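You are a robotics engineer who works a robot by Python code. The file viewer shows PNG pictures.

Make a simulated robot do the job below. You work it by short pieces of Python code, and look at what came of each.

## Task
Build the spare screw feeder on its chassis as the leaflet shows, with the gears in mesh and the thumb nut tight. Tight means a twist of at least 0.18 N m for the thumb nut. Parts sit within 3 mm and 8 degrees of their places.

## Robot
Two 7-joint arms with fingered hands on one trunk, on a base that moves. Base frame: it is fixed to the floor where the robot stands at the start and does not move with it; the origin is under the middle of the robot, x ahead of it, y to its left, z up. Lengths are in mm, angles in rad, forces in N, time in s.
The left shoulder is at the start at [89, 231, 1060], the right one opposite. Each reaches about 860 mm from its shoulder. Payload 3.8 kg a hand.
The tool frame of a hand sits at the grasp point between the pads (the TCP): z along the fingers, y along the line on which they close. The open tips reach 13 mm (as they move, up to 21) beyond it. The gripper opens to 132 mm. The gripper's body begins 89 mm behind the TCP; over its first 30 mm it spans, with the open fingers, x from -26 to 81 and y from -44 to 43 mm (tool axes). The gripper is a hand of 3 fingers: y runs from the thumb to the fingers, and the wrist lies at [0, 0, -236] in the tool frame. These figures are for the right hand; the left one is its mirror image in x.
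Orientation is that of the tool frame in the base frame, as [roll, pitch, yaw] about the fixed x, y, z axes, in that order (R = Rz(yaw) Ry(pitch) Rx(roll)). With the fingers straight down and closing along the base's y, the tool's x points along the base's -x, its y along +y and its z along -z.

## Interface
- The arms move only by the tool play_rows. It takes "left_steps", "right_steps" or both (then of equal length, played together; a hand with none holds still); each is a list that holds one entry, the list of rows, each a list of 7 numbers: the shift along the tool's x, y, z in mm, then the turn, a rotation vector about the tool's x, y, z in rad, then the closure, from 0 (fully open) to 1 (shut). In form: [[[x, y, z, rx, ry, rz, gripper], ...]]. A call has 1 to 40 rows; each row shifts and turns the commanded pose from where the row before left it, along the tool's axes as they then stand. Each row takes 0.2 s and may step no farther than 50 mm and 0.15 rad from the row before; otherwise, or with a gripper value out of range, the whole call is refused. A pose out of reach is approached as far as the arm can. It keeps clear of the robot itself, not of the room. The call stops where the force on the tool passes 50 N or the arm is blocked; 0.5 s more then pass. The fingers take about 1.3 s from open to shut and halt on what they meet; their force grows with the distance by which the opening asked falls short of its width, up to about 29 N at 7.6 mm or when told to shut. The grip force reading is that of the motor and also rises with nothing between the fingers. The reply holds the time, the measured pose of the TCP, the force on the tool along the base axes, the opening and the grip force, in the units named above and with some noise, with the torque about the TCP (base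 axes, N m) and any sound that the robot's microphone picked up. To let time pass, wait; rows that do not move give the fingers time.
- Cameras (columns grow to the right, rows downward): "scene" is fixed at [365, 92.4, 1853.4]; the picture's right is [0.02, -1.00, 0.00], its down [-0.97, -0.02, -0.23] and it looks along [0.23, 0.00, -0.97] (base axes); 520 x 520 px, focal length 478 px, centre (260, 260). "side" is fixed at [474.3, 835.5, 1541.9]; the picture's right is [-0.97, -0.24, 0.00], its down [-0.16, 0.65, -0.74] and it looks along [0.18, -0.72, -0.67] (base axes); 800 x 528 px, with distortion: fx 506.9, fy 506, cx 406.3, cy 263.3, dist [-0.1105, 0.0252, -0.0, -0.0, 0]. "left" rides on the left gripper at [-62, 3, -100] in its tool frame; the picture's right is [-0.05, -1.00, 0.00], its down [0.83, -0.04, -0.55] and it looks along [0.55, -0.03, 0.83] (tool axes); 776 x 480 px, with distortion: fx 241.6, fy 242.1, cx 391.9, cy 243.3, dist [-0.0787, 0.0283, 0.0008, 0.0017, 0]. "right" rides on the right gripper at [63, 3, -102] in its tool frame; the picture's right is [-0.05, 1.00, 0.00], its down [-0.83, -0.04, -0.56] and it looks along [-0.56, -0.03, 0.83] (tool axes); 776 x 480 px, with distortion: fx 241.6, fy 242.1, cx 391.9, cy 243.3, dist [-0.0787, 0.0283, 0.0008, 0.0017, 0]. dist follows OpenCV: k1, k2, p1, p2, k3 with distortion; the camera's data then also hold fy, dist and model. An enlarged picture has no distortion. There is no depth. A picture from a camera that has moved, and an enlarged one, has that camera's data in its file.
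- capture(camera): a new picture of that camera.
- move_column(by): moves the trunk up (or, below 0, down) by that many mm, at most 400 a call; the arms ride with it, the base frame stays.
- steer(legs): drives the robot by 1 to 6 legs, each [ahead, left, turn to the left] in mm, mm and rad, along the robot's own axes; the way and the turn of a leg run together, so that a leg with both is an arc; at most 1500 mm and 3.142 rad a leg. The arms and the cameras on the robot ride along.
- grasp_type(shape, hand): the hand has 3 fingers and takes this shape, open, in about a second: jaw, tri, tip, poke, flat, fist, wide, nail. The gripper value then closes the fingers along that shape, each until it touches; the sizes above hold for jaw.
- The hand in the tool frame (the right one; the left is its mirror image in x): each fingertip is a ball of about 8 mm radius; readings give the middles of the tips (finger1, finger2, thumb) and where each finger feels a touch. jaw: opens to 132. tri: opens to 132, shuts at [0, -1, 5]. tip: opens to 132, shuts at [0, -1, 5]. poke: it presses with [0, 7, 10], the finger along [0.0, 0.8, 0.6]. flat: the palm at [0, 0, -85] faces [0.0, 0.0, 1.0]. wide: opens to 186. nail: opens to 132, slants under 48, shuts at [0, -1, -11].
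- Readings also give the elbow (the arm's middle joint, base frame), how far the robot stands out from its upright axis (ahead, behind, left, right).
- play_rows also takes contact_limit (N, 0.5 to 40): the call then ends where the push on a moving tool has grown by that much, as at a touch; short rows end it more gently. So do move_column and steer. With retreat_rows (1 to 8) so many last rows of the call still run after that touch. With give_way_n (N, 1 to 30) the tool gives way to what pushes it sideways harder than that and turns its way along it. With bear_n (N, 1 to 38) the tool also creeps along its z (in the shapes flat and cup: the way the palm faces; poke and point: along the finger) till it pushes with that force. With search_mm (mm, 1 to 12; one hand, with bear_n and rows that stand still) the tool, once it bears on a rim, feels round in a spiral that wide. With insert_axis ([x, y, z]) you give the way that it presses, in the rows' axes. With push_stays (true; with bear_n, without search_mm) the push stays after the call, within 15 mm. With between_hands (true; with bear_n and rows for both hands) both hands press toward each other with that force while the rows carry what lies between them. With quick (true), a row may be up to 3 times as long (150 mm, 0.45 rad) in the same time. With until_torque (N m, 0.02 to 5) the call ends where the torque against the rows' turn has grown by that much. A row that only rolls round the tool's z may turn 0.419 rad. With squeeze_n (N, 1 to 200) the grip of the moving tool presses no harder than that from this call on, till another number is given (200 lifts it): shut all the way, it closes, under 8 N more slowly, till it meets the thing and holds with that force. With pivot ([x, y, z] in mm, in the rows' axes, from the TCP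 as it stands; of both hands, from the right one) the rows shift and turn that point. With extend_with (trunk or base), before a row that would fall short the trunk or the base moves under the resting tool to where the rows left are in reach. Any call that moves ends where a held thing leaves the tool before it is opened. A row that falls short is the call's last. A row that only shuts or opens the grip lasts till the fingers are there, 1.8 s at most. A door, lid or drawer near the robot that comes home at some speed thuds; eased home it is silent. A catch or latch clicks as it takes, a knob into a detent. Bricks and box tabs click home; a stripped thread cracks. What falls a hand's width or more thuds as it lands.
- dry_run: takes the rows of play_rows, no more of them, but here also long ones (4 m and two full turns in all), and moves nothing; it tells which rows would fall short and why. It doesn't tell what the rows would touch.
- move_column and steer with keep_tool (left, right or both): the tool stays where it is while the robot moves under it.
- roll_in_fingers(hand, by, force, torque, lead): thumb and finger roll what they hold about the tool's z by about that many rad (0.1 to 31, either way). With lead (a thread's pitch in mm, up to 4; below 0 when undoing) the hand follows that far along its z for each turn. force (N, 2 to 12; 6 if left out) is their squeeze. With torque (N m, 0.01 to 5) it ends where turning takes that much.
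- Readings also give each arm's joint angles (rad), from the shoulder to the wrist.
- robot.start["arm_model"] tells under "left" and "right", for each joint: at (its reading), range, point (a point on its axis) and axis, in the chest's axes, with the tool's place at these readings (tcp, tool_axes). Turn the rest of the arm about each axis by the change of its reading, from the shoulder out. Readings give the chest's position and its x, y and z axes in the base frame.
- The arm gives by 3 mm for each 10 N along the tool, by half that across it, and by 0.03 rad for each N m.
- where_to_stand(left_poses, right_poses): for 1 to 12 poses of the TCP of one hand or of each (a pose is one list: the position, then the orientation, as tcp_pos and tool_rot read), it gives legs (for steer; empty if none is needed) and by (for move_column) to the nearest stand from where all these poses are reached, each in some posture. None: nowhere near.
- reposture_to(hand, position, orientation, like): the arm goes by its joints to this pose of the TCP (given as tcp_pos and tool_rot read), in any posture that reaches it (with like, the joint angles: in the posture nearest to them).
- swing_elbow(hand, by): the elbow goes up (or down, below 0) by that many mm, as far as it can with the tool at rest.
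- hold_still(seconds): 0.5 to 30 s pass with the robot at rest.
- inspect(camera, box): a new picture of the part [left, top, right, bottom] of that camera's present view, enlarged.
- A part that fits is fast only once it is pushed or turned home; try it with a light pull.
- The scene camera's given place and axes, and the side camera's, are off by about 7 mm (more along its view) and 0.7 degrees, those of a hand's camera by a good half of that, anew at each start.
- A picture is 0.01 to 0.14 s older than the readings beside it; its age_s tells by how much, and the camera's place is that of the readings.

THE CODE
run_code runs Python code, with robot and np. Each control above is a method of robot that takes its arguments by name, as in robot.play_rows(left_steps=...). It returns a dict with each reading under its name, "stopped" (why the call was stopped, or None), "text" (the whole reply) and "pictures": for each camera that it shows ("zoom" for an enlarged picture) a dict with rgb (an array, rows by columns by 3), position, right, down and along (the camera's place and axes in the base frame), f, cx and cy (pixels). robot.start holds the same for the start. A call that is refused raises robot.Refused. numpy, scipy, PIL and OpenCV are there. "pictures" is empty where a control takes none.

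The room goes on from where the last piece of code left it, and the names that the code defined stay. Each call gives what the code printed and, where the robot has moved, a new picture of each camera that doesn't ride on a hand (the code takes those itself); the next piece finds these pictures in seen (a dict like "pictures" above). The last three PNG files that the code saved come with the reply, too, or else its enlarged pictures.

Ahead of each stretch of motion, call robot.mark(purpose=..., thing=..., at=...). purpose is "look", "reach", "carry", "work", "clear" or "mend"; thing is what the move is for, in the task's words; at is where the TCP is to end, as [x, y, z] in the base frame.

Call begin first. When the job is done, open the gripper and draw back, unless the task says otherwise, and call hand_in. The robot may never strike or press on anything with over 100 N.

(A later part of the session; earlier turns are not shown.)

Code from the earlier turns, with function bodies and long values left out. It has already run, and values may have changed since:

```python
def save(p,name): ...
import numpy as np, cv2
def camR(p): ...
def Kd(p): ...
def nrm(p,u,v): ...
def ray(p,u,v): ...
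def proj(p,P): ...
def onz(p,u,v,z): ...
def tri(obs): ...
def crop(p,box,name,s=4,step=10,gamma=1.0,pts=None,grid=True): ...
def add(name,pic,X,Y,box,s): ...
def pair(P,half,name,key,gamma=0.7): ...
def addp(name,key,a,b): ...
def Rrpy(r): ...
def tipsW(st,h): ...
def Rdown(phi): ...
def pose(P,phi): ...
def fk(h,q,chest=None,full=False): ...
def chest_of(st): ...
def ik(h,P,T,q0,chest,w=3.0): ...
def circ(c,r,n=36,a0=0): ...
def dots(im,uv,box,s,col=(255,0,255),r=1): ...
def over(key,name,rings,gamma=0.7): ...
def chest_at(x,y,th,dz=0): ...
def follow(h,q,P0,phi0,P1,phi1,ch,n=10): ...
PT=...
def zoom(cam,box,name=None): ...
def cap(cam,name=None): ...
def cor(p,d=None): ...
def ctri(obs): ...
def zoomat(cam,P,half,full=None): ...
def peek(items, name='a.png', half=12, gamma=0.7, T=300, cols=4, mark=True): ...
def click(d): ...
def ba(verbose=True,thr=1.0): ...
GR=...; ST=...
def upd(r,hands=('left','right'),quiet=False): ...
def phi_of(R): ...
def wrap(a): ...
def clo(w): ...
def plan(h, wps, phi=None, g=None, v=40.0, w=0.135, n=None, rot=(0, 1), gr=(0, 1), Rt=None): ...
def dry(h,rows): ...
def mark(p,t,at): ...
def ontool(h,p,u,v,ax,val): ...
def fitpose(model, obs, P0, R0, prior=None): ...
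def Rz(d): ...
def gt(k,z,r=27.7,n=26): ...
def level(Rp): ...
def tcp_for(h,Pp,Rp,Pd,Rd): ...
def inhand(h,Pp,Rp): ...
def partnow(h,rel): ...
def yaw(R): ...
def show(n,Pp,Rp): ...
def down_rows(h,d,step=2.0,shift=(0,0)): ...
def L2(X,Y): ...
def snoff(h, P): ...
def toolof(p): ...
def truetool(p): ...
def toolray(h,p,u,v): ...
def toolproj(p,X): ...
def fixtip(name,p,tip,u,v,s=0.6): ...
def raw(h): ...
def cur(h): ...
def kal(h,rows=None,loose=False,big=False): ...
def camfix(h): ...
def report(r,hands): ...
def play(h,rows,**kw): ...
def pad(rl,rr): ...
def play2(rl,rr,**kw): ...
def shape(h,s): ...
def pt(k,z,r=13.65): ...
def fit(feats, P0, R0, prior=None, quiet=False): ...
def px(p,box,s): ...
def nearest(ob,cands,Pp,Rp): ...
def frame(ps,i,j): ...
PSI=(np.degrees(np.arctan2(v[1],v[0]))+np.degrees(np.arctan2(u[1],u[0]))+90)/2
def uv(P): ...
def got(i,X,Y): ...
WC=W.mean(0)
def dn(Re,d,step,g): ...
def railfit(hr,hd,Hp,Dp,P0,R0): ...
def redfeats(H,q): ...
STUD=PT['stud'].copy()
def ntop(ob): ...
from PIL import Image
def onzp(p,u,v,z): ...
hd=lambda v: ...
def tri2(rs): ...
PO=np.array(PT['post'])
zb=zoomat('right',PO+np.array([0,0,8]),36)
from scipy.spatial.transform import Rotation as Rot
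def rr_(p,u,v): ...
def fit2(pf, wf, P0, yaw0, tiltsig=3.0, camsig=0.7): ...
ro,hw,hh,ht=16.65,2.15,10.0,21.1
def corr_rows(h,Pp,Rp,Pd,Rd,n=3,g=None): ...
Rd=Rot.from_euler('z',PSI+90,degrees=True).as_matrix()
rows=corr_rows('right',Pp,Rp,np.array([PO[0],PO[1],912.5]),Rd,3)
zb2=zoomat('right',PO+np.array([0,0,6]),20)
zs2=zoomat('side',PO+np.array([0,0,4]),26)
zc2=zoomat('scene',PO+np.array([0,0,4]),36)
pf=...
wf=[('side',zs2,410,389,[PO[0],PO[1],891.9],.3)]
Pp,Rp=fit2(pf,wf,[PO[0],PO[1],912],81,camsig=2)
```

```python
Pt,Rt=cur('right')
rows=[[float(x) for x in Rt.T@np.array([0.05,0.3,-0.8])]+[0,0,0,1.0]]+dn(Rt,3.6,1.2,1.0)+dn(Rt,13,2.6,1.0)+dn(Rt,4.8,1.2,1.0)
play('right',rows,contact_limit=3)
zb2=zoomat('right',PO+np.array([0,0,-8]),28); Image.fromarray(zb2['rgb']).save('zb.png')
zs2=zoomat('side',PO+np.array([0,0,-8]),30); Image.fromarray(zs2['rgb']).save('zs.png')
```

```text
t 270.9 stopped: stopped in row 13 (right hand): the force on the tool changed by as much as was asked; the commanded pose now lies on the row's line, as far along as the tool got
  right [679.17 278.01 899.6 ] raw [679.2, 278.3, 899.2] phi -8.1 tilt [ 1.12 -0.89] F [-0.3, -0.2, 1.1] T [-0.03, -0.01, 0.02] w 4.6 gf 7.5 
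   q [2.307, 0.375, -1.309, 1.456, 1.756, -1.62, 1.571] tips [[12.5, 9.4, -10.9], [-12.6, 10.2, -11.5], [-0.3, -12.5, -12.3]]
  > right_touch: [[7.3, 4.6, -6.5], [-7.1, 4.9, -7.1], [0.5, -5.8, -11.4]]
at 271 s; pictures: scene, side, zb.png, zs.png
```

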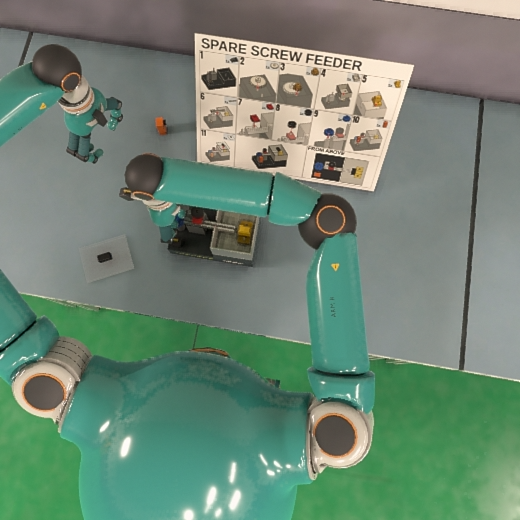

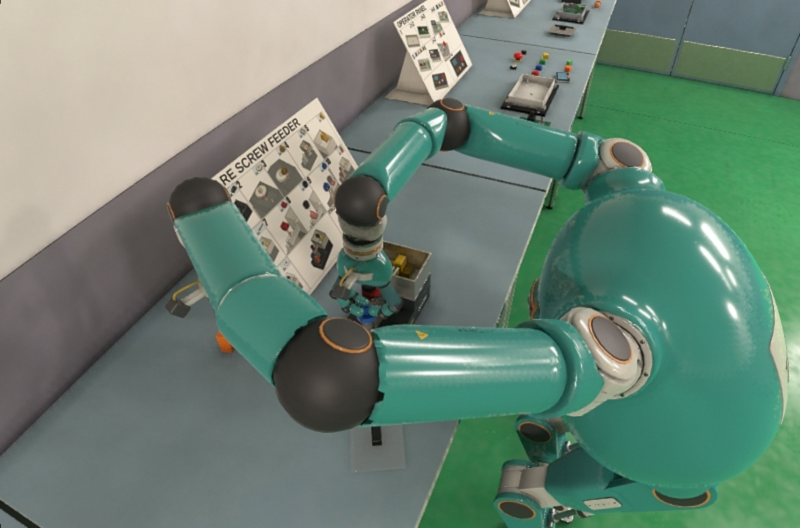

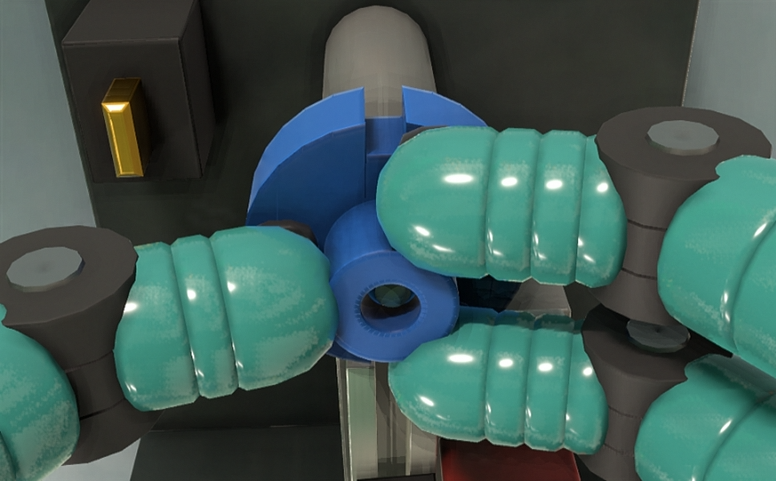

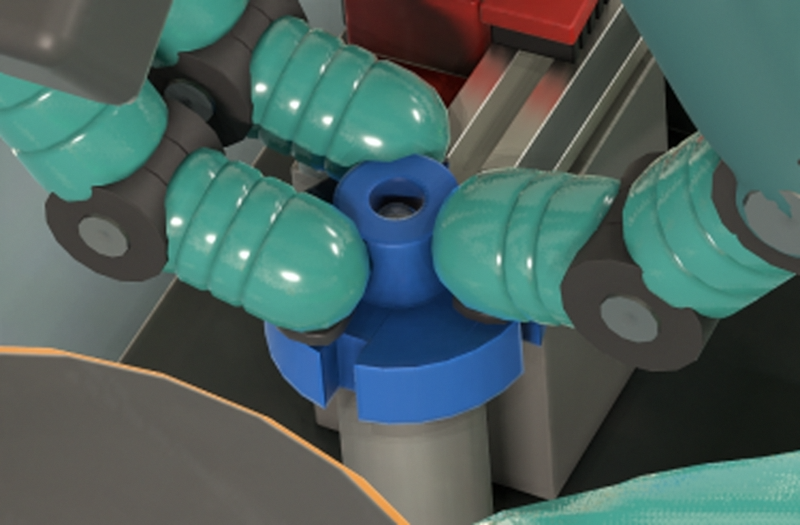

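```python
o,d=rr_(cor(zs2),397,199); t=((PO[:2]-o[:2])@d[:2])/(d[:2]@d[:2]); print('hub top',o+d*t)
SE=np.mean([PT['o%d'%i] for i in (1,2,3,4)],0); LI=np.mean([PT['l%d'%i] for i in (1,2,3,4)],0); TB=np.array(PT['tab'])
for k in ('o1','o2','o3','o4','l1','l2','l3','l4'): print(k,PT[k])
def chain(h,poses):
    Pt,Rt=cur(h); ph=hd(Rt[:,1]); rows=[]
    ph=ph if ph>-100 else ph+360
    for Pn,pn in poses:
        n=max(1,int(np.ceil(abs(pn-ph)/40))); 
        for i in range(n):
            rows.append([float(x) for x in Rt.T@((np.array(Pn)-Pt)/n)]+[0,0,float(-np.radians(pn-ph)/n),GR[h]])
            Rt=Rt@Rot.from_rotvec([0,0,-np.radians(pn-ph)/n]).as_matrix()
        Pt=np.array(Pn,float); ph=pn
    return rows
for a_,b_,c_,d_ in ((186,261,199.5,261),(6,81,19.5,81)):
    poses=[([SE[0],SE[1],880],a_),([SE[0],SE[1],836],a_),([SE[0],SE[1],900],a_),([TB[0],TB[1]+40,960],b_),([TB[0],TB[1],930],b_),([TB[0],TB[1],898],b_),([TB[0],TB[1],960],b_),([LI[0],LI[1],870],c_),([LI[0],LI[1],818],c_),([LI[0],LI[1],960],c_),([WC[0],WC[1],975],d_),([WC[0],WC[1],935],d_)]
    rows=chain('left',poses); print(len(rows)); print(robot.dry_run(left_steps=[rows])['text'])
```

```text
hub top [680.99 276.87 912.76]
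o1 [946.58 349.68 843.29]
o2 [948.07 334.35 843.46]
o3 [927.25 332.14 843.01]
o4 [925.46 347.24 843.47]
l1 [618.81 465.25 820.77]
l2 [628.27 438.31 820.25]
l3 [614.43 433.72 820.86]
l4 [605.28 460.7  821.  ]
15
left hand would fall short: row 5, 6, 7, 8, 9, 10, 11, 12, 13, 14, 15 (row 5: the arm would meet the other arm; short by 93.0 mm and 0.401 rad; the last pose is in reach with the trunk moved by -200.0 mm; with extend_with the robot looks for a place from which the rows are in reach)
left fingertips at the last pose, as now bent (base frame): [[645.0, 124.0, 943.0], [669.0, 120.0, 942.0], [666.0, 182.0, 944.0]]
18
left hand would fall short: row 8, 9, 10, 11, 12, 13, 14, 15, 16, 17, 18 (row 8: the arm would meet the other arm; short by 92.0 mm and 0.401 rad; the last pose is in reach with the trunk moved by -200.0 mm; with extend_with the robot looks for a place from which the rows are in reach)
left fingertips at the last pose, as now bent (base frame): [[678.0, 180.0, 944.0], [654.0, 183.0, 942.0], [657.0, 121.0, 944.0]]
at 271 s; pictures: scene, side
```

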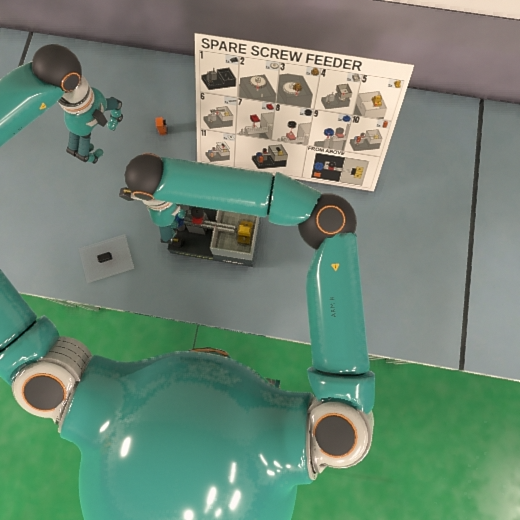

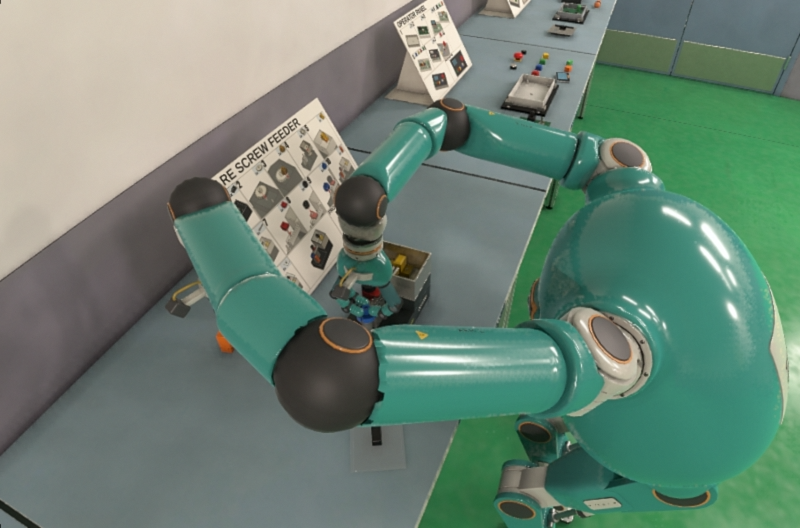

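```python
rr=chain('right',[([679,278,965],-8),([680,-150,990],-8)])
for a_,b_,c_,d_ in ((186,261,199.5,261),(6,81,19.5,81),(186,261,199.5,81)):
    poses=[([SE[0],SE[1],880],a_),([SE[0],SE[1],836],a_),([SE[0],SE[1],900],a_),([TB[0],TB[1]+40,960],b_),([TB[0],TB[1],930],b_),([TB[0],TB[1],898],b_),([TB[0],TB[1],960],b_),([LI[0],LI[1],870],c_),([LI[0],LI[1],818],c_),([LI[0],LI[1],960],c_),([WC[0],WC[1],975],d_),([WC[0],WC[1],935],d_)]
    rows=chain('left',poses); print(len(rows)); 
    r2=rr+[[0,0,0,0,0,0,1.0]]*(len(rows)-len(rr))
    print(robot.dry_run(left_steps=[rows],right_steps=[r2])['text'])
print([ (j['at'],j['range']) for j in robot.start['arm_model']['left']['joints']] if 'joints' in robot.start['arm_model']['left'] else robot.start['arm_model']['left'].keys())
print(ST['left_joint angles'])
```

```text
15
every row is in reach
left fingertips at the last pose, as now bent (base frame): [[645.0, 124.0, 943.0], [669.0, 120.0, 942.0], [666.0, 182.0, 944.0]]
right fingertips at the last pose, as now bent (base frame): [[689.0, -139.0, 1000.0], [686.0, -163.0, 1001.0], [666.0, -148.0, 1001.0]]
18
every row is in reach
left fingertips at the last pose, as now bent (base frame): [[678.0, 180.0, 944.0], [654.0, 183.0, 942.0], [657.0, 121.0, 944.0]]
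right fingertips at the last pose, as now bent (base frame): [[689.0, -139.0, 1000.0], [686.0, -163.0, 1001.0], [666.0, -148.0, 1001.0]]
16
every row is in reach
left fingertips at the last pose, as now bent (base frame): [[678.0, 180.0, 943.0], [654.0, 183.0, 942.0], [657.0, 121.0, 944.0]]
right fingertips at the last pose, as now bent (base frame): [[689.0, -139.0, 1000.0], [686.0, -163.0, 1001.0], [666.0, -148.0, 1001.0]]
dict_keys(['at', 'range', 'point', 'axis', 'slides', 'tcp', 'tool_axes'])
[2.566, 1.353, -1.899, 1.527, -1.127, 1.541, 0.241]
at 271 s; pictures: scene, side
```

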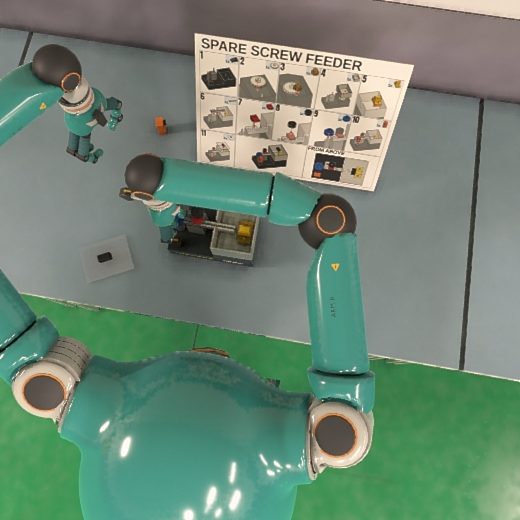

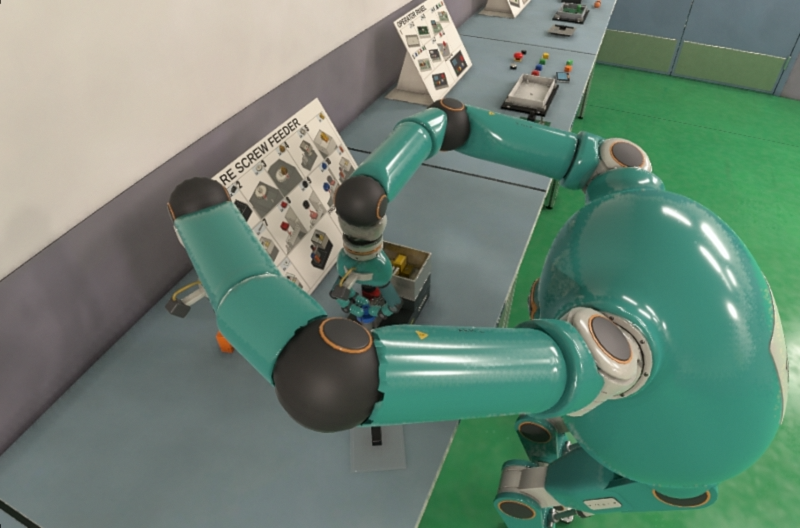

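```python
poses=[([SE[0],SE[1],880],186),([SE[0],SE[1],822],186),([SE[0],SE[1],900],186),([TB[0],TB[1]+40,960],268),([TB[0],TB[1],884],268),([TB[0],TB[1],960],268),([LI[0],LI[1],870],199.5),([LI[0],LI[1],803],199.5),([LI[0],LI[1],960],199.5),([WC[0],WC[1],975],267),([WC[0],WC[1],917],267)]
rows=chain('left',poses); r2=rr+[[0,0,0,0,0,0,1.0]]*(len(rows)-len(rr))
print(robot.dry_run(left_steps=[rows],right_steps=[r2])['text'])
mark('clear','blue disc',[670,-150,990])
g=clo(24)
play('right',[[0,0,0,0,0,0,g]]*2)
rrw,Pp=plan('right',[[679.2,278.0,962],[676,200,985],[670,-150,990]],phi=-8,g=g)
n=len(rrw)
rl,Pl=plan('left',[[SE[0]-8,SE[1]+6,915],[SE[0],SE[1],862]],phi=186,g=clo(36),n=n,rot=(0,0.85))
print(n,np.round(Pp[:6],1))
mark('reach','orange sensor',[SE[0],SE[1],862])
play2(rl,rrw)
pl=cap('left','l.png')
zb=zoomat('left',SE-np.array([0,0,15]),34); Image.fromarray(zb['rgb']).save('zb.png')
zc=zoomat('scene',(PO+TB)/2,45); Image.fromarray(zc['rgb']).save('zc.png')
```

```text
every row is in reach
left fingertips at the last pose, as now bent (base frame): [[648.0, 122.0, 925.0], [672.0, 121.0, 924.0], [663.0, 183.0, 926.0]]
right fingertips at the last pose, as now bent (base frame): [[689.0, -139.0, 1000.0], [686.0, -163.0, 1001.0], [666.0, -148.0, 1001.0]]
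t 272.5 stopped: None
  right [679.17 278.01 899.6 ] raw [679.2, 278.3, 899.1] phi -8.1 tilt [ 1.12 -0.89] F [0.6, -0.7, 0.1] T [-0.01, 0.02, 0.02] w 24.3 gf 0.0 
   q [2.307, 0.375, -1.309, 1.456, 1.754, -1.618, 1.573] tips [[11.7, 19.5, -11.4], [-13.0, 20.1, -11.1], [0.1, -21.8, -11.1]]
  > left_mean force: [0.05, 0.08, -0.18]
  > right_mean force: [0.33, 0.03, 0.55]
17 [[679.2 278.  899.6]
 [679.2 278.  904.2]
 [679.2 278.  917.9]
 [679.2 278.  940.8]
 [678.9 271.1 969.9]
 [677.2 234.3 981. ]]
t 276.4 stopped: None
  left [936.87 341.61 858.31] raw [937.2, 342.4, 857.3] phi -174.0 tilt [-0.01 -0.1 ] F [0.1, -0.4, -0.8] T [0.02, 0.01, -0.04] w 37.1 gf 0.1 
   q [2.279, 0.885, -1.901, 0.902, -1.061, 1.407, 0.663] tips [[-12.1, 26.3, -10.5], [11.3, 25.6, -9.7], [-0.1, -27.9, -11.5]]
  right [ 668.4  -150.86  989.57] raw [668.4, -151.0, 988.6] phi -8.1 tilt [ 0.1  -0.12] F [-0.5, -0.7, -0.5] T [0.02, 0.02, -0.03] w 24.2 gf 0.1 
   q [2.063, 1.484, -1.063, 1.784, 1.876, -1.869, 0.833] tips [[11.7, 19.5, -11.4], [-13.0, 20.1, -11.1], [0.6, -21.8, -11.8]]
at 276 s; pictures: scene, side, l.png, zb.png, zc.png
```

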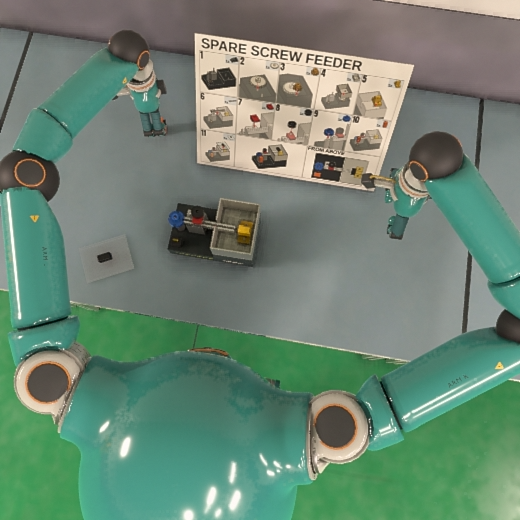

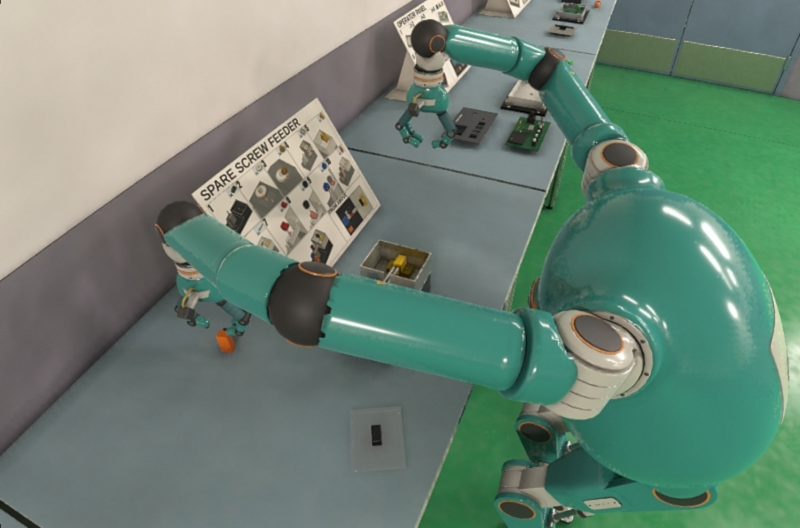

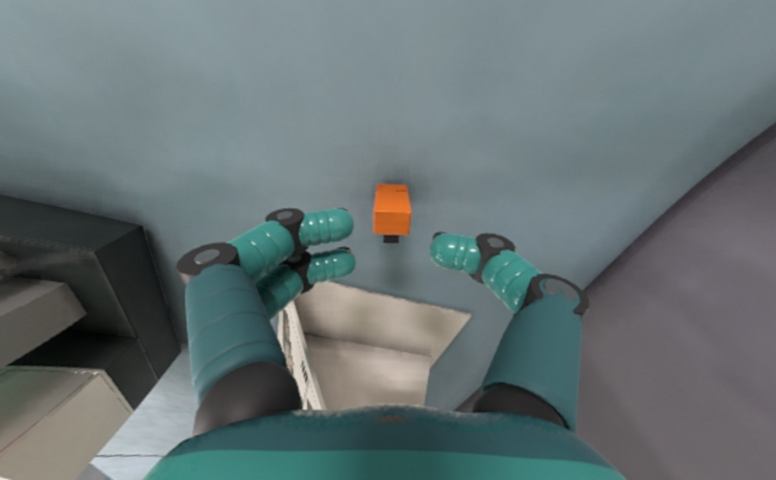

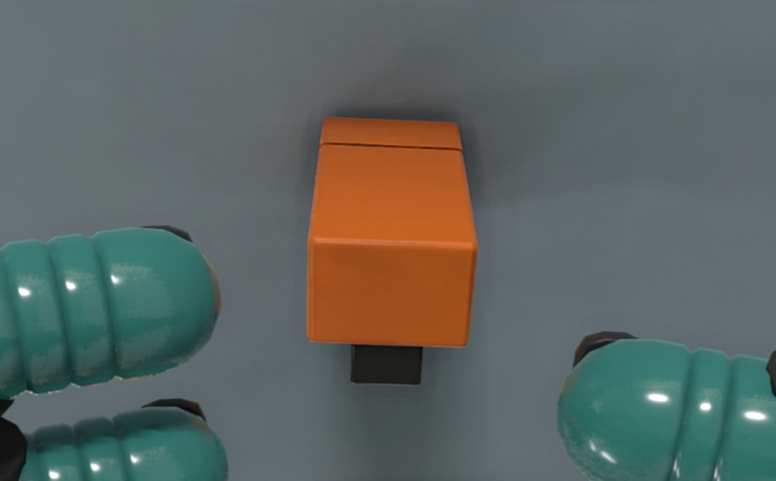

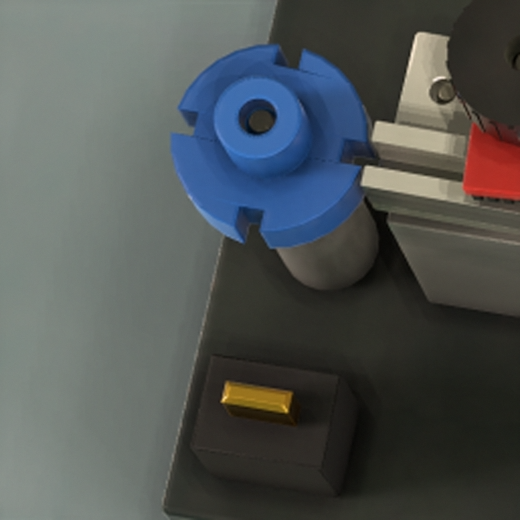

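```python
zs=zoomat('side',SE-np.array([0,0,20]),34); Image.fromarray(zs['rgb']).save('zs.png')
c=cor(zb)
top=[onz(c,*q,843.4) for q in ((307,240),(478,243),(467,348),(307,342))]
print(np.round(top,1),np.mean(top,0),hd(top[0]-top[1]),hd(top[3]-top[2]),[round(np.linalg.norm(top[i]-top[(i+1)%4]),2) for i in range(4)])
bot=[onz(c,*q,800.3) for q in ((323,117),(458,120))]; print(np.round(bot,1),np.linalg.norm(bot[0]-bot[1]))
zt=zoomat('scene',TB-np.array([0,0,6]),20); Image.fromarray(np.clip(255*(zt['rgb']/255.)**0.6,0,255).astype(np.uint8)).save('zt.png')
zl=zoom('scene',[196,135,296,175],'zl.png')
```

```text
[[925.4 347.1 843.4]
 [946.9 349.9 843.4]
 [948.6 334.2 843.4]
 [927.  331.9 843.4]] [936.98 340.8  843.4 ] -172.43043626715533 -173.87813856122128 [np.float64(21.78), np.float64(15.79), np.float64(21.67), np.float64(15.24)]
[[925.3 347.6 800.3]
 [946.8 350.3 800.3]] 21.63488176144397
at 276 s; pictures: zs.png, zt.png, zl.png
```

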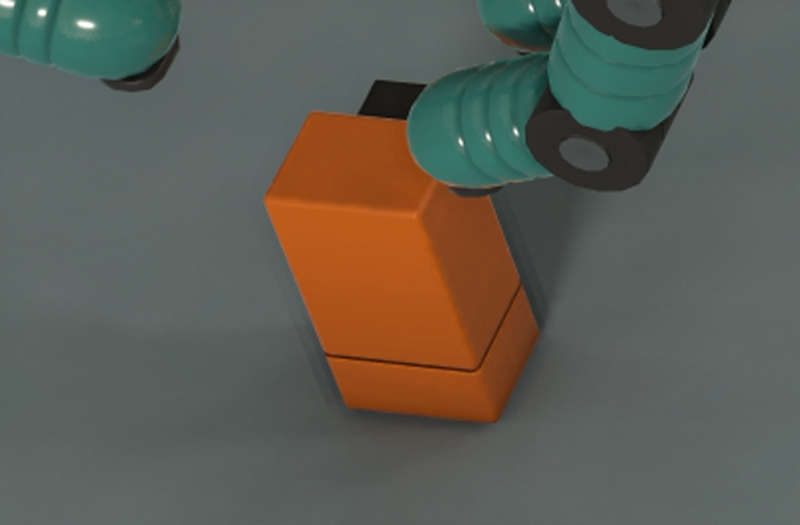

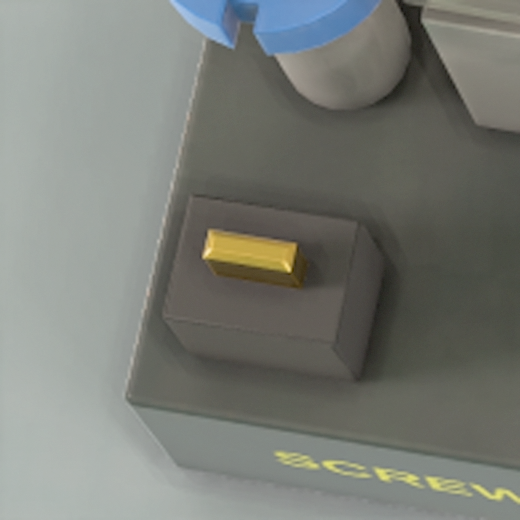

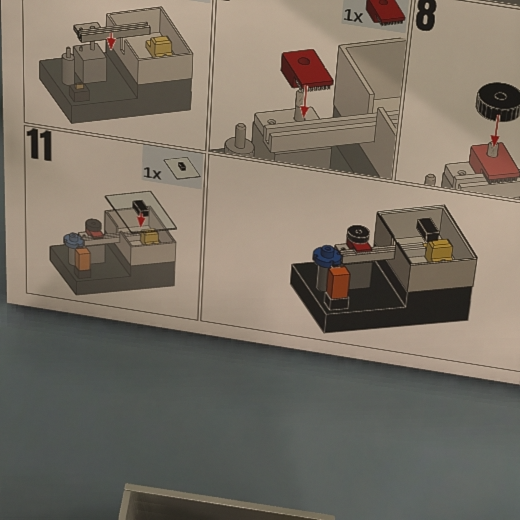

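```python
c=cor(zt); print('tab top',uv(onz(c,253,246,869.5)))
for zz in (858,860,862):
    q=[onz(c,*p_,zz) for p_ in ((192,195),(360,221),(334,343),(163,314))]; print(zz,[np.round(uv(x)[:2],1).tolist() for x in q],uv(np.mean(q,0)))
cs=cor(zs); print([np.round(onz(cs,*p_,z_),1) for p_,z_ in (((264,200),843.6),((418,214),843.6),((310,112),843.6),((346,407),800.3),((497,423),800.3),((540,331),800.3))])
T=np.array([937.0,340.9,822.5])
mark('reach','orange sensor',list(T))
rows,Pp=plan('left',[T],phi=186.6,g=clo(33),n=6)
play('left',rows,contact_limit=4)
zb=zoomat('left',SE-np.array([0,0,15]),34); Image.fromarray(zb['rgb']).save('zb.png')
```

```text
tab top [-127.24  -37.24  869.5 ]
858 [[-139.7, -28.8], [-116.4, -28.5], [-116.3, -45.8], [-139.9, -45.8]] [-128.09  -37.21  858.  ]
860 [[-139.2, -29.3], [-116.0, -29.0], [-115.9, -46.3], [-139.4, -46.2]] [-127.61  -37.7   860.  ]
862 [[-138.7, -29.8], [-115.5, -29.5], [-115.4, -46.8], [-138.9, -46.7]] [-127.14  -38.19  862.  ]
[array([946.5, 349.8, 843.6]), array([925.6, 347.1, 843.6]), array([948.3, 334.7, 843.6]), array([946.4, 350. , 800.3]), array([925.1, 347.6, 800.3]), array([927.1, 331.9, 800.3])]
t 278.3 stopped: None
  left [936.99 340.82 822.26] raw [937.3, 341.4, 822.9] phi -173.4 tilt [-0.02 -0.08] F [0.2, -0.2, -0.6] T [0.0, -0.03, 0.03] w 34.7 gf 0.1 
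   q [2.222, 0.873, -1.902, 0.916, -1.075, 1.344, 0.682] tips [[-12.0, 25.1, -10.9], [12.1, 25.5, -11.2], [0.5, -26.3, -11.3]]
at 278 s; pictures: scene, side, zb.png
```

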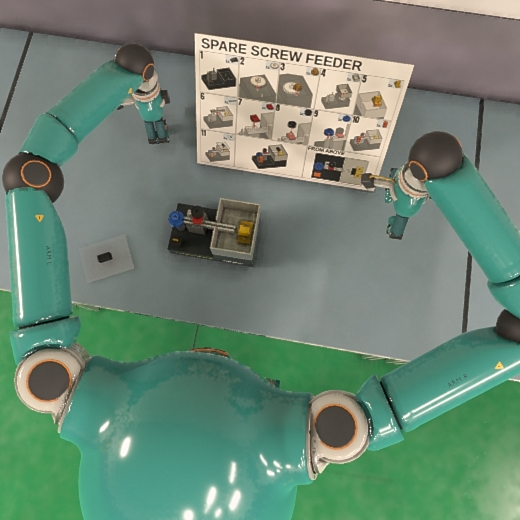

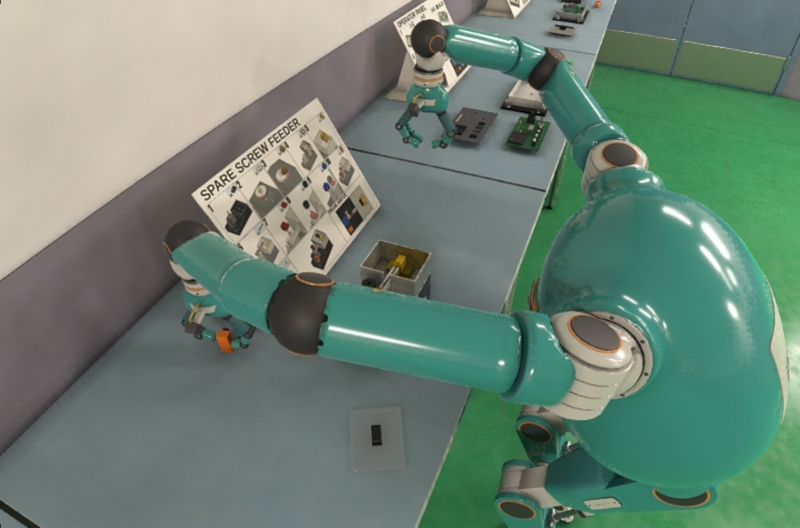

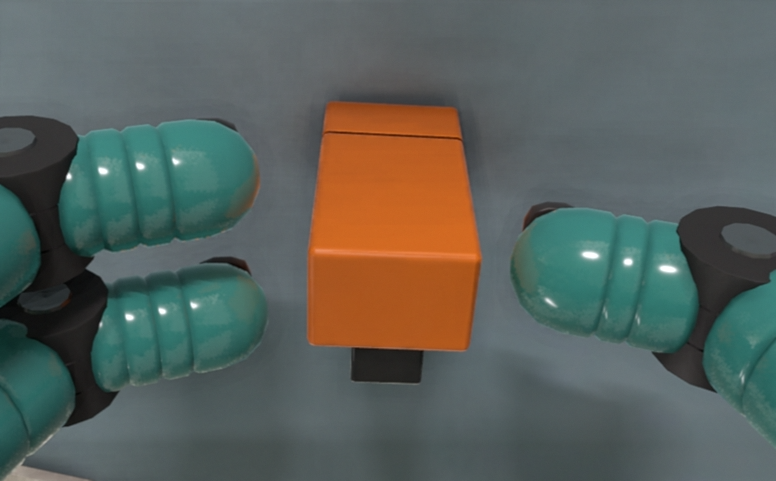

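```python
q=np.array([ontool('left',zb,*p_,2,-21.3) for p_ in ((308,251),(481,256),(469,351),(308,346))]); print(np.round(q,2),q.mean(0))
qb=np.array([ontool('left',zb,*p_,2,22.0) for p_ in ((326,100),(457,106))]); print(np.round(qb,2))
m=q.mean(0); sx=float(np.clip(m[0],-2,2)); sy=float(np.clip(m[1]+0.1,-2,2))
play('left',[[sx,sy,0,0,0,0,clo(27)]]+[[0,0,0,0,0,0,1.0]]*3,squeeze_n=7.5)
zb=zoomat('left',SE-np.array([0,0,15]),34); Image.fromarray(zb['rgb']).save('zb.png')
zs=zoomat('side',SE-np.array([0,0,20]),34); Image.fromarray(zs['rgb']).save('zs.png')
```

```text
[[ -8.11  10.19 -21.3 ]
 [ -8.27 -11.35 -21.3 ]
 [  7.29 -11.41 -21.3 ]
 [  7.3   10.24 -21.3 ]] [ -0.45  -0.58 -21.3 ]
[[ -8.8   10.22  22.  ]
 [ -8.68 -11.52  22.  ]]
t 280.8 stopped: None
  left [937.03 341.46 822.59] raw [936.9, 342.0, 823.2] phi -173.5 tilt [ 0.04 -0.09] F [-0.1, 0.3, 0.6] T [0.03, 0.02, -0.02] w 17.8 gf 5.6 
   q [2.224, 0.876, -1.902, 0.918, -1.075, 1.344, 0.682] tips [[-11.7, 15.7, -11.0], [11.9, 16.0, -10.8], [-0.5, -18.7, -12.8]]
  > left_mean force: [-0.2, -0.07, 0.14]
  > left_touch: [[-6.3, 11.2, -11.1], [9.4, 10.1, -10.8], [0.6, -11.8, -11.7]]
  > right_mean force: [0.2, 0.22, -0.18]
at 281 s; pictures: scene, side, zb.png, zs.png
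```

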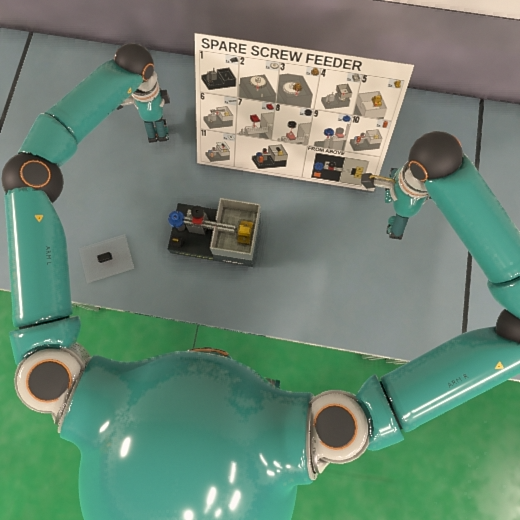

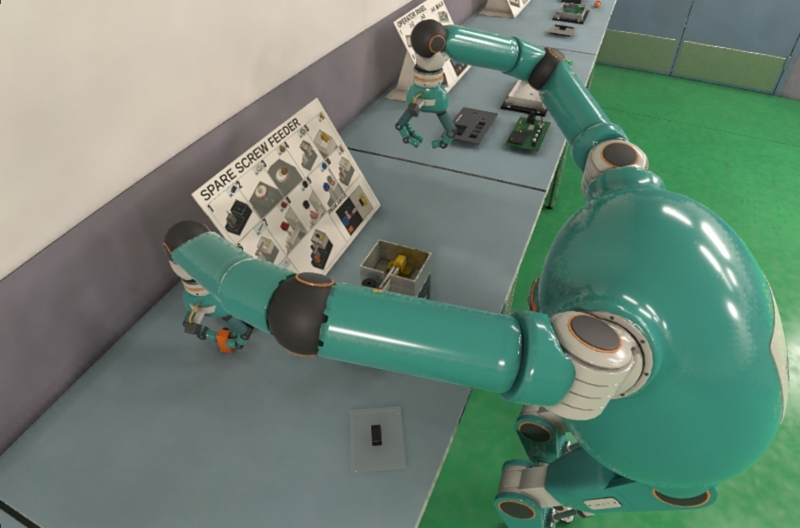

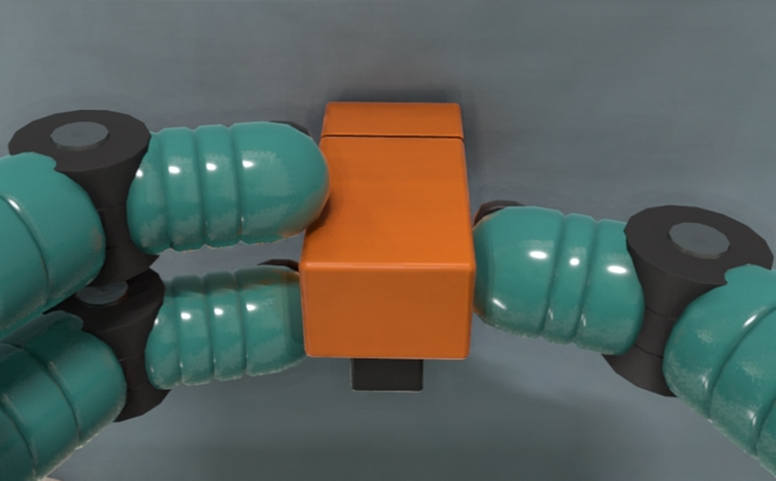

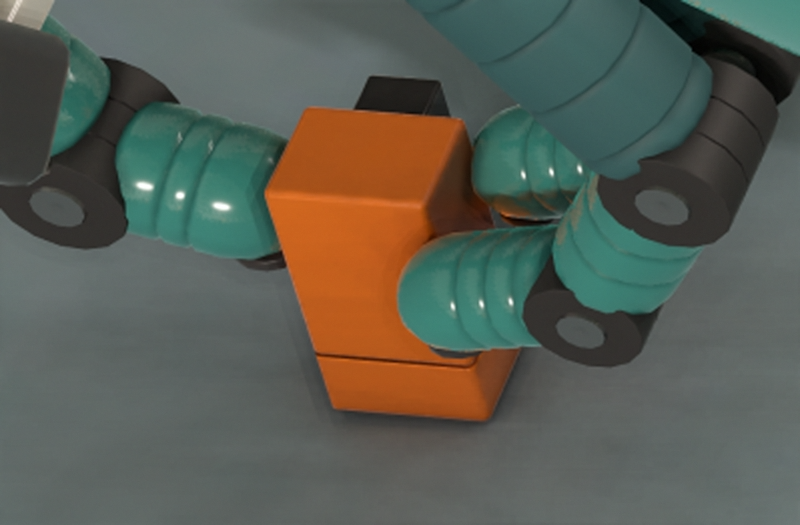

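```python
Vv=np.array([np.cos(np.radians(PSI)),np.sin(np.radians(PSI)),0]); Uv=np.array([Vv[1],-Vv[0],0])
T=TB-2.0*Vv; T[2]=906
mark('carry','orange sensor',[TB[0],TB[1],882])
P0=cur('left')[0]
wps=[[P0[0],P0[1],864],[800,378,928],[680,352,934],[T[0]+2,T[1]+9,928],T]
rows,Pp=plan('left',wps,phi=(PSI+270,PSI+270-186.5),g=1.0,v=32,rot=(0.12,0.8))
print(len(rows),np.round(Pp[-7:],1),np.degrees(np.sum(np.array(rows)[:,5]))); dry('left',rows)
```

```text
18 [[699.9 360.7 933.7]
 [672.7 345.8 933.9]
 [656.  320.4 932.3]
 [646.1 298.3 929.7]
 [642.6 286.3 919.5]
 [642.1 283.6 909.4]
 [642.1 283.  906. ]] -74.34018989797681
dry: every row is in reach
left fingertips at the last pose, as now bent (base frame): [[629.0, 269.0, 917.0], [653.0, 265.0, 917.0], [646.0, 301.0, 919.0]]
at 281 s; pictures: scene, side
```

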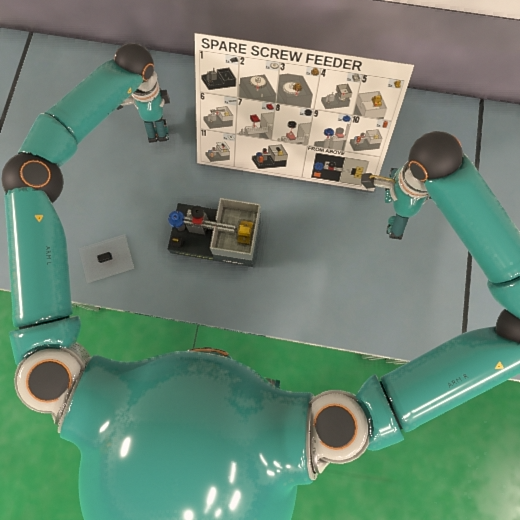

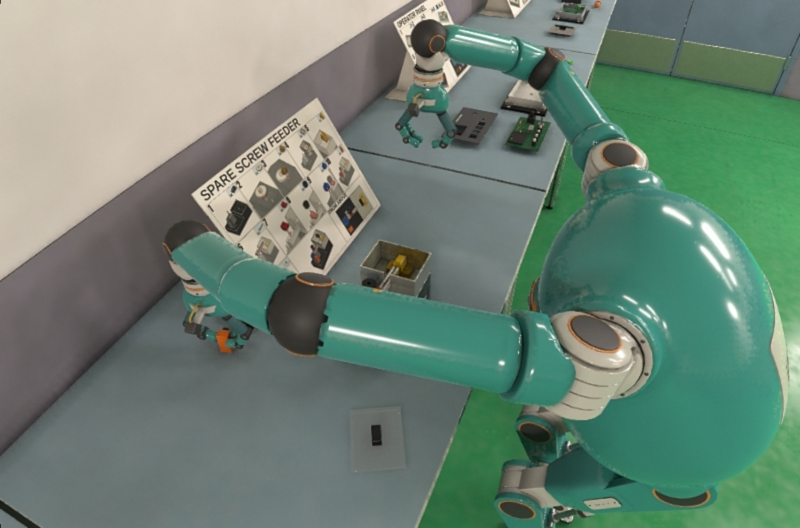

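```python
play('left',rows)
pl=cap('left','l.png')
zb=zoomat('left',TB+np.array([0,0,22]),36); Image.fromarray(np.clip(255*(zb['rgb']/255.)**0.75,0,255).astype(np.uint8)).save('zb.png')
zc=zoomat('scene',TB+np.array([0,0,15]),36); Image.fromarray(np.clip(255*(zc['rgb']/255.)**0.65,0,255).astype(np.uint8)).save('zc.png')
```

```text
t 284.8 stopped: None
  left [644.16 282.24 906.05] raw [644.1, 282.6, 906.1] phi -98.8 tilt [-0.22  0.09] F [-0.5, 0.0, -0.3] T [0.01, -0.04, 0.03] w 14.1 gf 5.1 
   q [2.632, 1.232, -1.827, 2.206, -1.134, 1.286, 2.937] tips [[-11.8, 13.1, -11.1], [11.9, 15.3, -11.1], [0.2, -17.6, -12.0]]
  > left_touch: [[-5.1, 11.6, -11.4], [10.4, 9.4, -11.0], [0.9, -11.5, -12.1]]
at 285 s; pictures: scene, side, l.png, zb.png, zc.png
```

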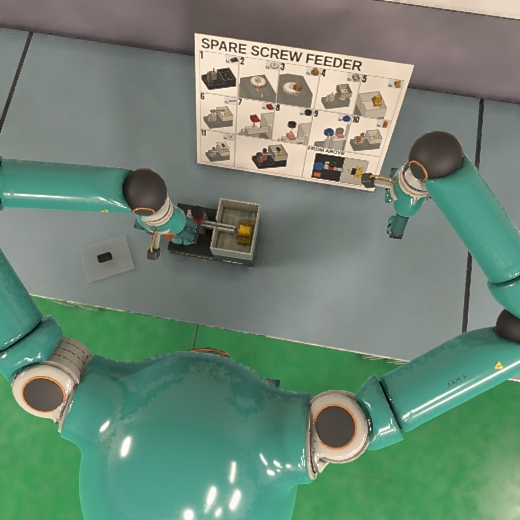

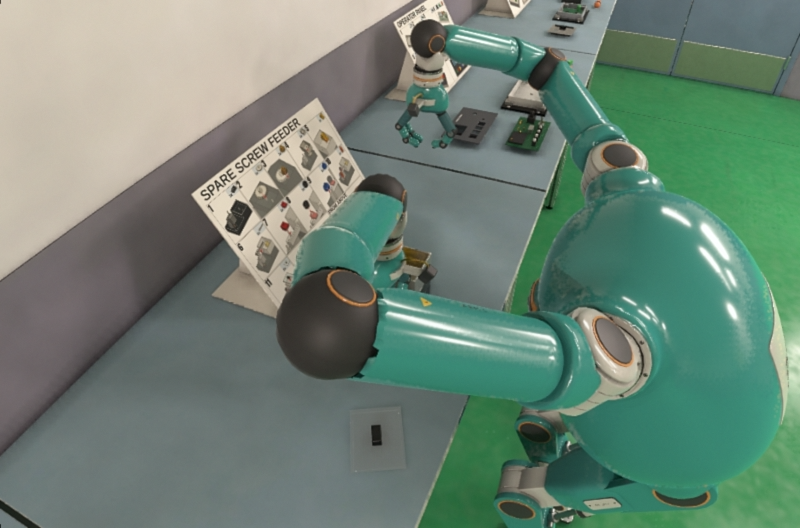

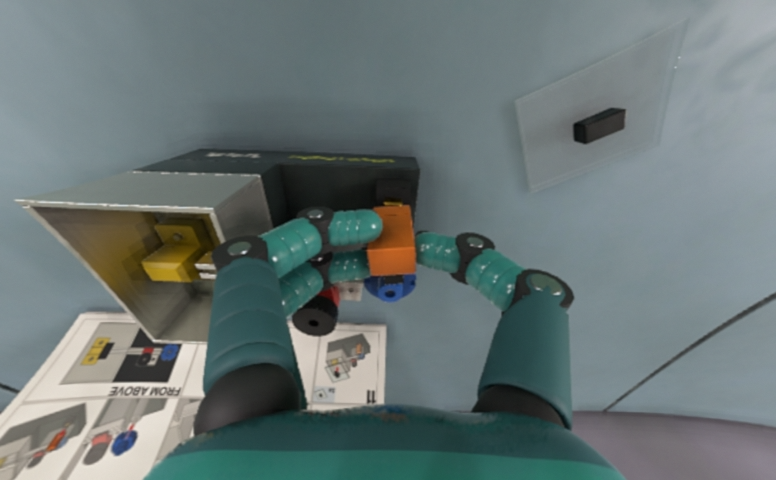

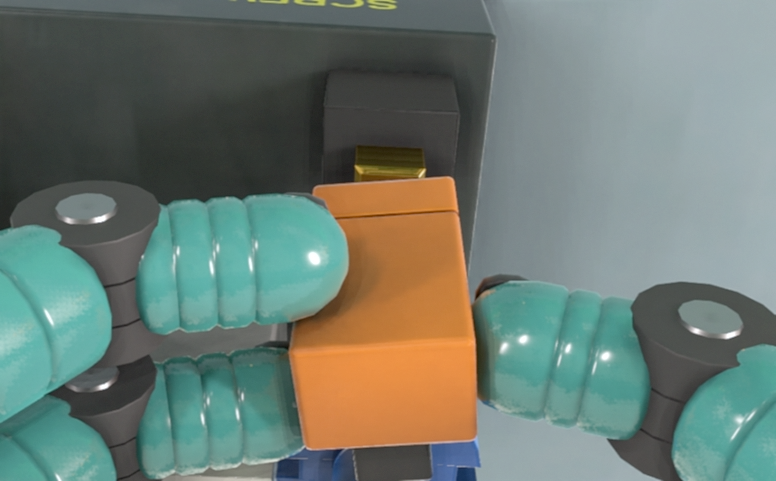

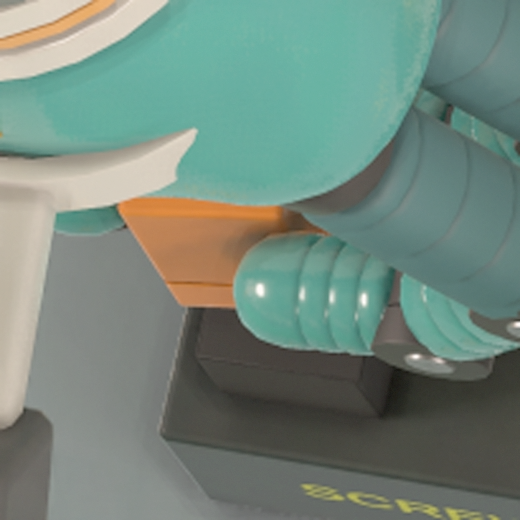

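```python
def W_(u,v,z): return np.array([WC[0],WC[1],0])+u*Uv+v*Vv+np.array([0,0,z])
print(uv(W_(-127.4,-37.5,869.5)))
peek([('left','HH0'),('left','HH3'),('left','bt_fl'),('left','nut2'),('left','w_fl'),('left','bb_fl'),('left','dowel'),('left','HH2')],half=8)
zb2=zoomat('left',TB+np.array([0,0,0]),18); Image.fromarray(np.clip(255*(zb2['rgb']/255.)**0.7,0,255).astype(np.uint8)).save('zb.png')
zb3=zoomat('left',TB+np.array([0,0,55]),18); Image.fromarray(zb3['rgb']).save('zc.png')
```

```text
[-127.4  -37.5  869.5]
at 285 s; pictures: a.png, zb.png, zc.png
```

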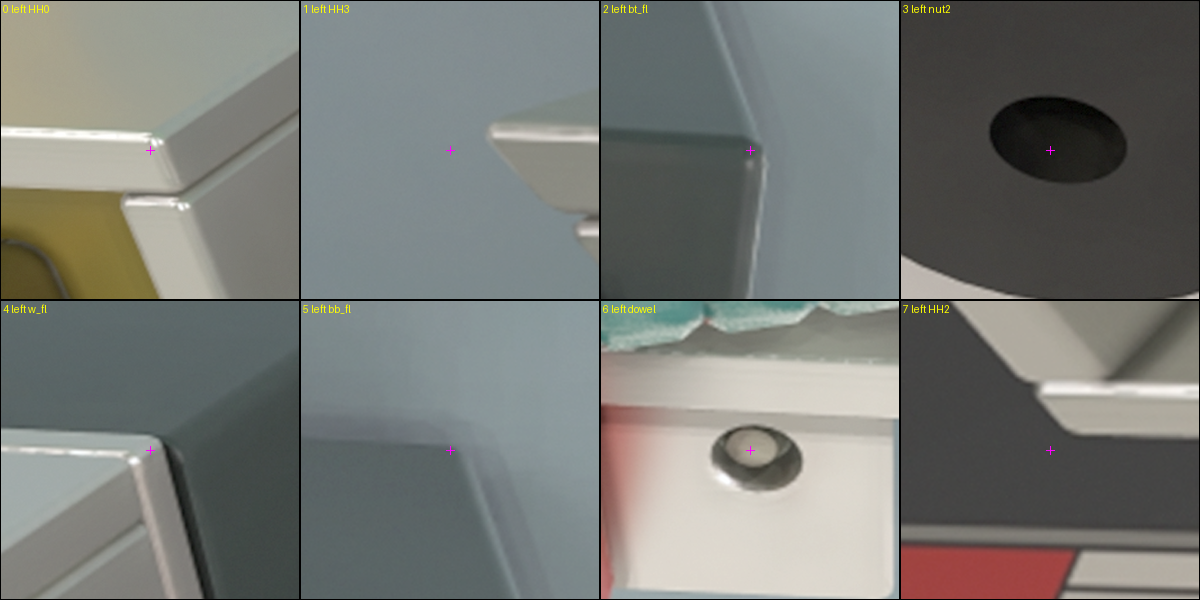

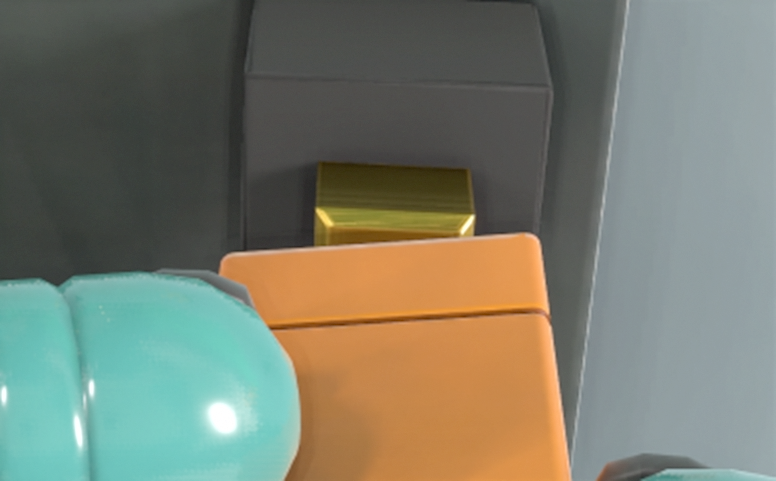

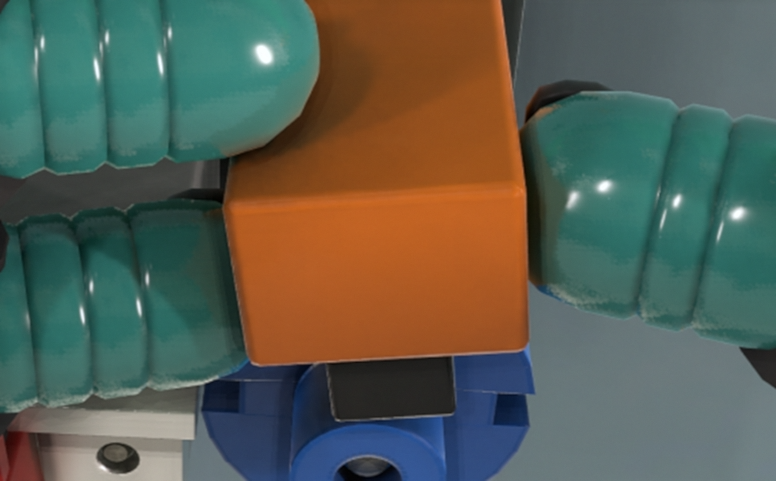

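```python
sx_,sy_,sz_=10.85,7.8,43.3
pf=[('left',zb2,219,254,(sx_,-sy_,0),.15),('left',zb2,538,232,(-sx_,-sy_,0),.15),
('left',zb3,224,204,(sx_,-sy_,sz_),.2),('left',zb3,526,188,(-sx_,-sy_,sz_),.2),('left',zb3,250,365,(sx_,sy_,sz_),.15),('left',zb3,529,351,(-sx_,sy_,sz_),.15),
('scene',zc,180,306,(-sx_,-sy_,0),.3),('scene',zc,117,207,(-sx_,-sy_,sz_),.3)]
wf=[('left',zb2,245,74,W_(-115.75,-46.2,860),.3),('left',zb2,553,88,W_(-139.25,-46.2,860),.3),('left',zb2,319,162,W_(-121.5,-39.5,860),.3),('left',zb2,470,169,W_(-133.5,-39.5,860),.3),
('left',zb,496,37,PT['bt_fl'],.5),('left',zb3,118,456,PT['dowel'],.4),('left',zb3,368,475,[PO[0],PO[1],912.9],.4),
('scene',zc,196,358,W_(-139.25,-46.2,860),.3),('scene',zc,358,381,W_(-115.75,-46.2,860),.3),('scene',zc,160,434,PT['bt_fl'],.4)]
Pp,Rp=fit2(pf,wf,[TB[0],TB[1],884],PSI-90,tiltsig=6,camsig=1.0)
print('uv',uv(Pp),'target',uv(TB),'yaw err',hd(Rp[:,0])-(PSI-90),'lean u,v deg',np.degrees(Rp[:,2]@Uv),np.degrees(Rp[:,2]@Vv))
```

```text
p left [10.8 -7.8  0. ] 0.13
   p left [-10.8  -7.8   0. ] 0.04
   p left [10.8 -7.8 43.3] 0.07
   p left [-10.8  -7.8  43.3] 0.08
   p left [10.8  7.8 43.3] 0.08
   p left [-10.8   7.8  43.3] 0.05
   p scene [-10.8  -7.8   0. ] 0.27
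   p scene [-10.8  -7.8  43.3] 0.52
   w left [633.6 272.6 860. ] 0.11
   w left [637.3 295.8 860. ] 0.31
   w left [641.1 277.2 860. ] 0.19
   w left [643.  289.1 860. ] 0.11
   w left [630.7 304.4 839.6] 0.43
   w left [691.7 248.  894.9] 0.66
   w left [681.3 277.  912.9] 0.57
   w scene [637.3 295.8 860. ] 0.56
   w scene [633.6 272.6 860. ] 0.09
   w scene [630.7 304.4 839.6] 0.19
pos [645.19 282.08 884.09] +- [0.27 0.16 0.54 0.21 0.27 0.39] yaw -92.15 z axis [ 0.02 -0.01  1.  ] {'left': array([-0.09, -0.25,  0.69]), 'scene': array([ 0.16, -0.16,  0.  ])}
uv [-126.94  -36.23  884.09] target [-127.38  -37.47  869.5 ] yaw err 7.0010166287721916 lean u,v deg 0.1744031331559456 1.1353150507508454
at 285 s; pictures: none, as the robot has not moved
```

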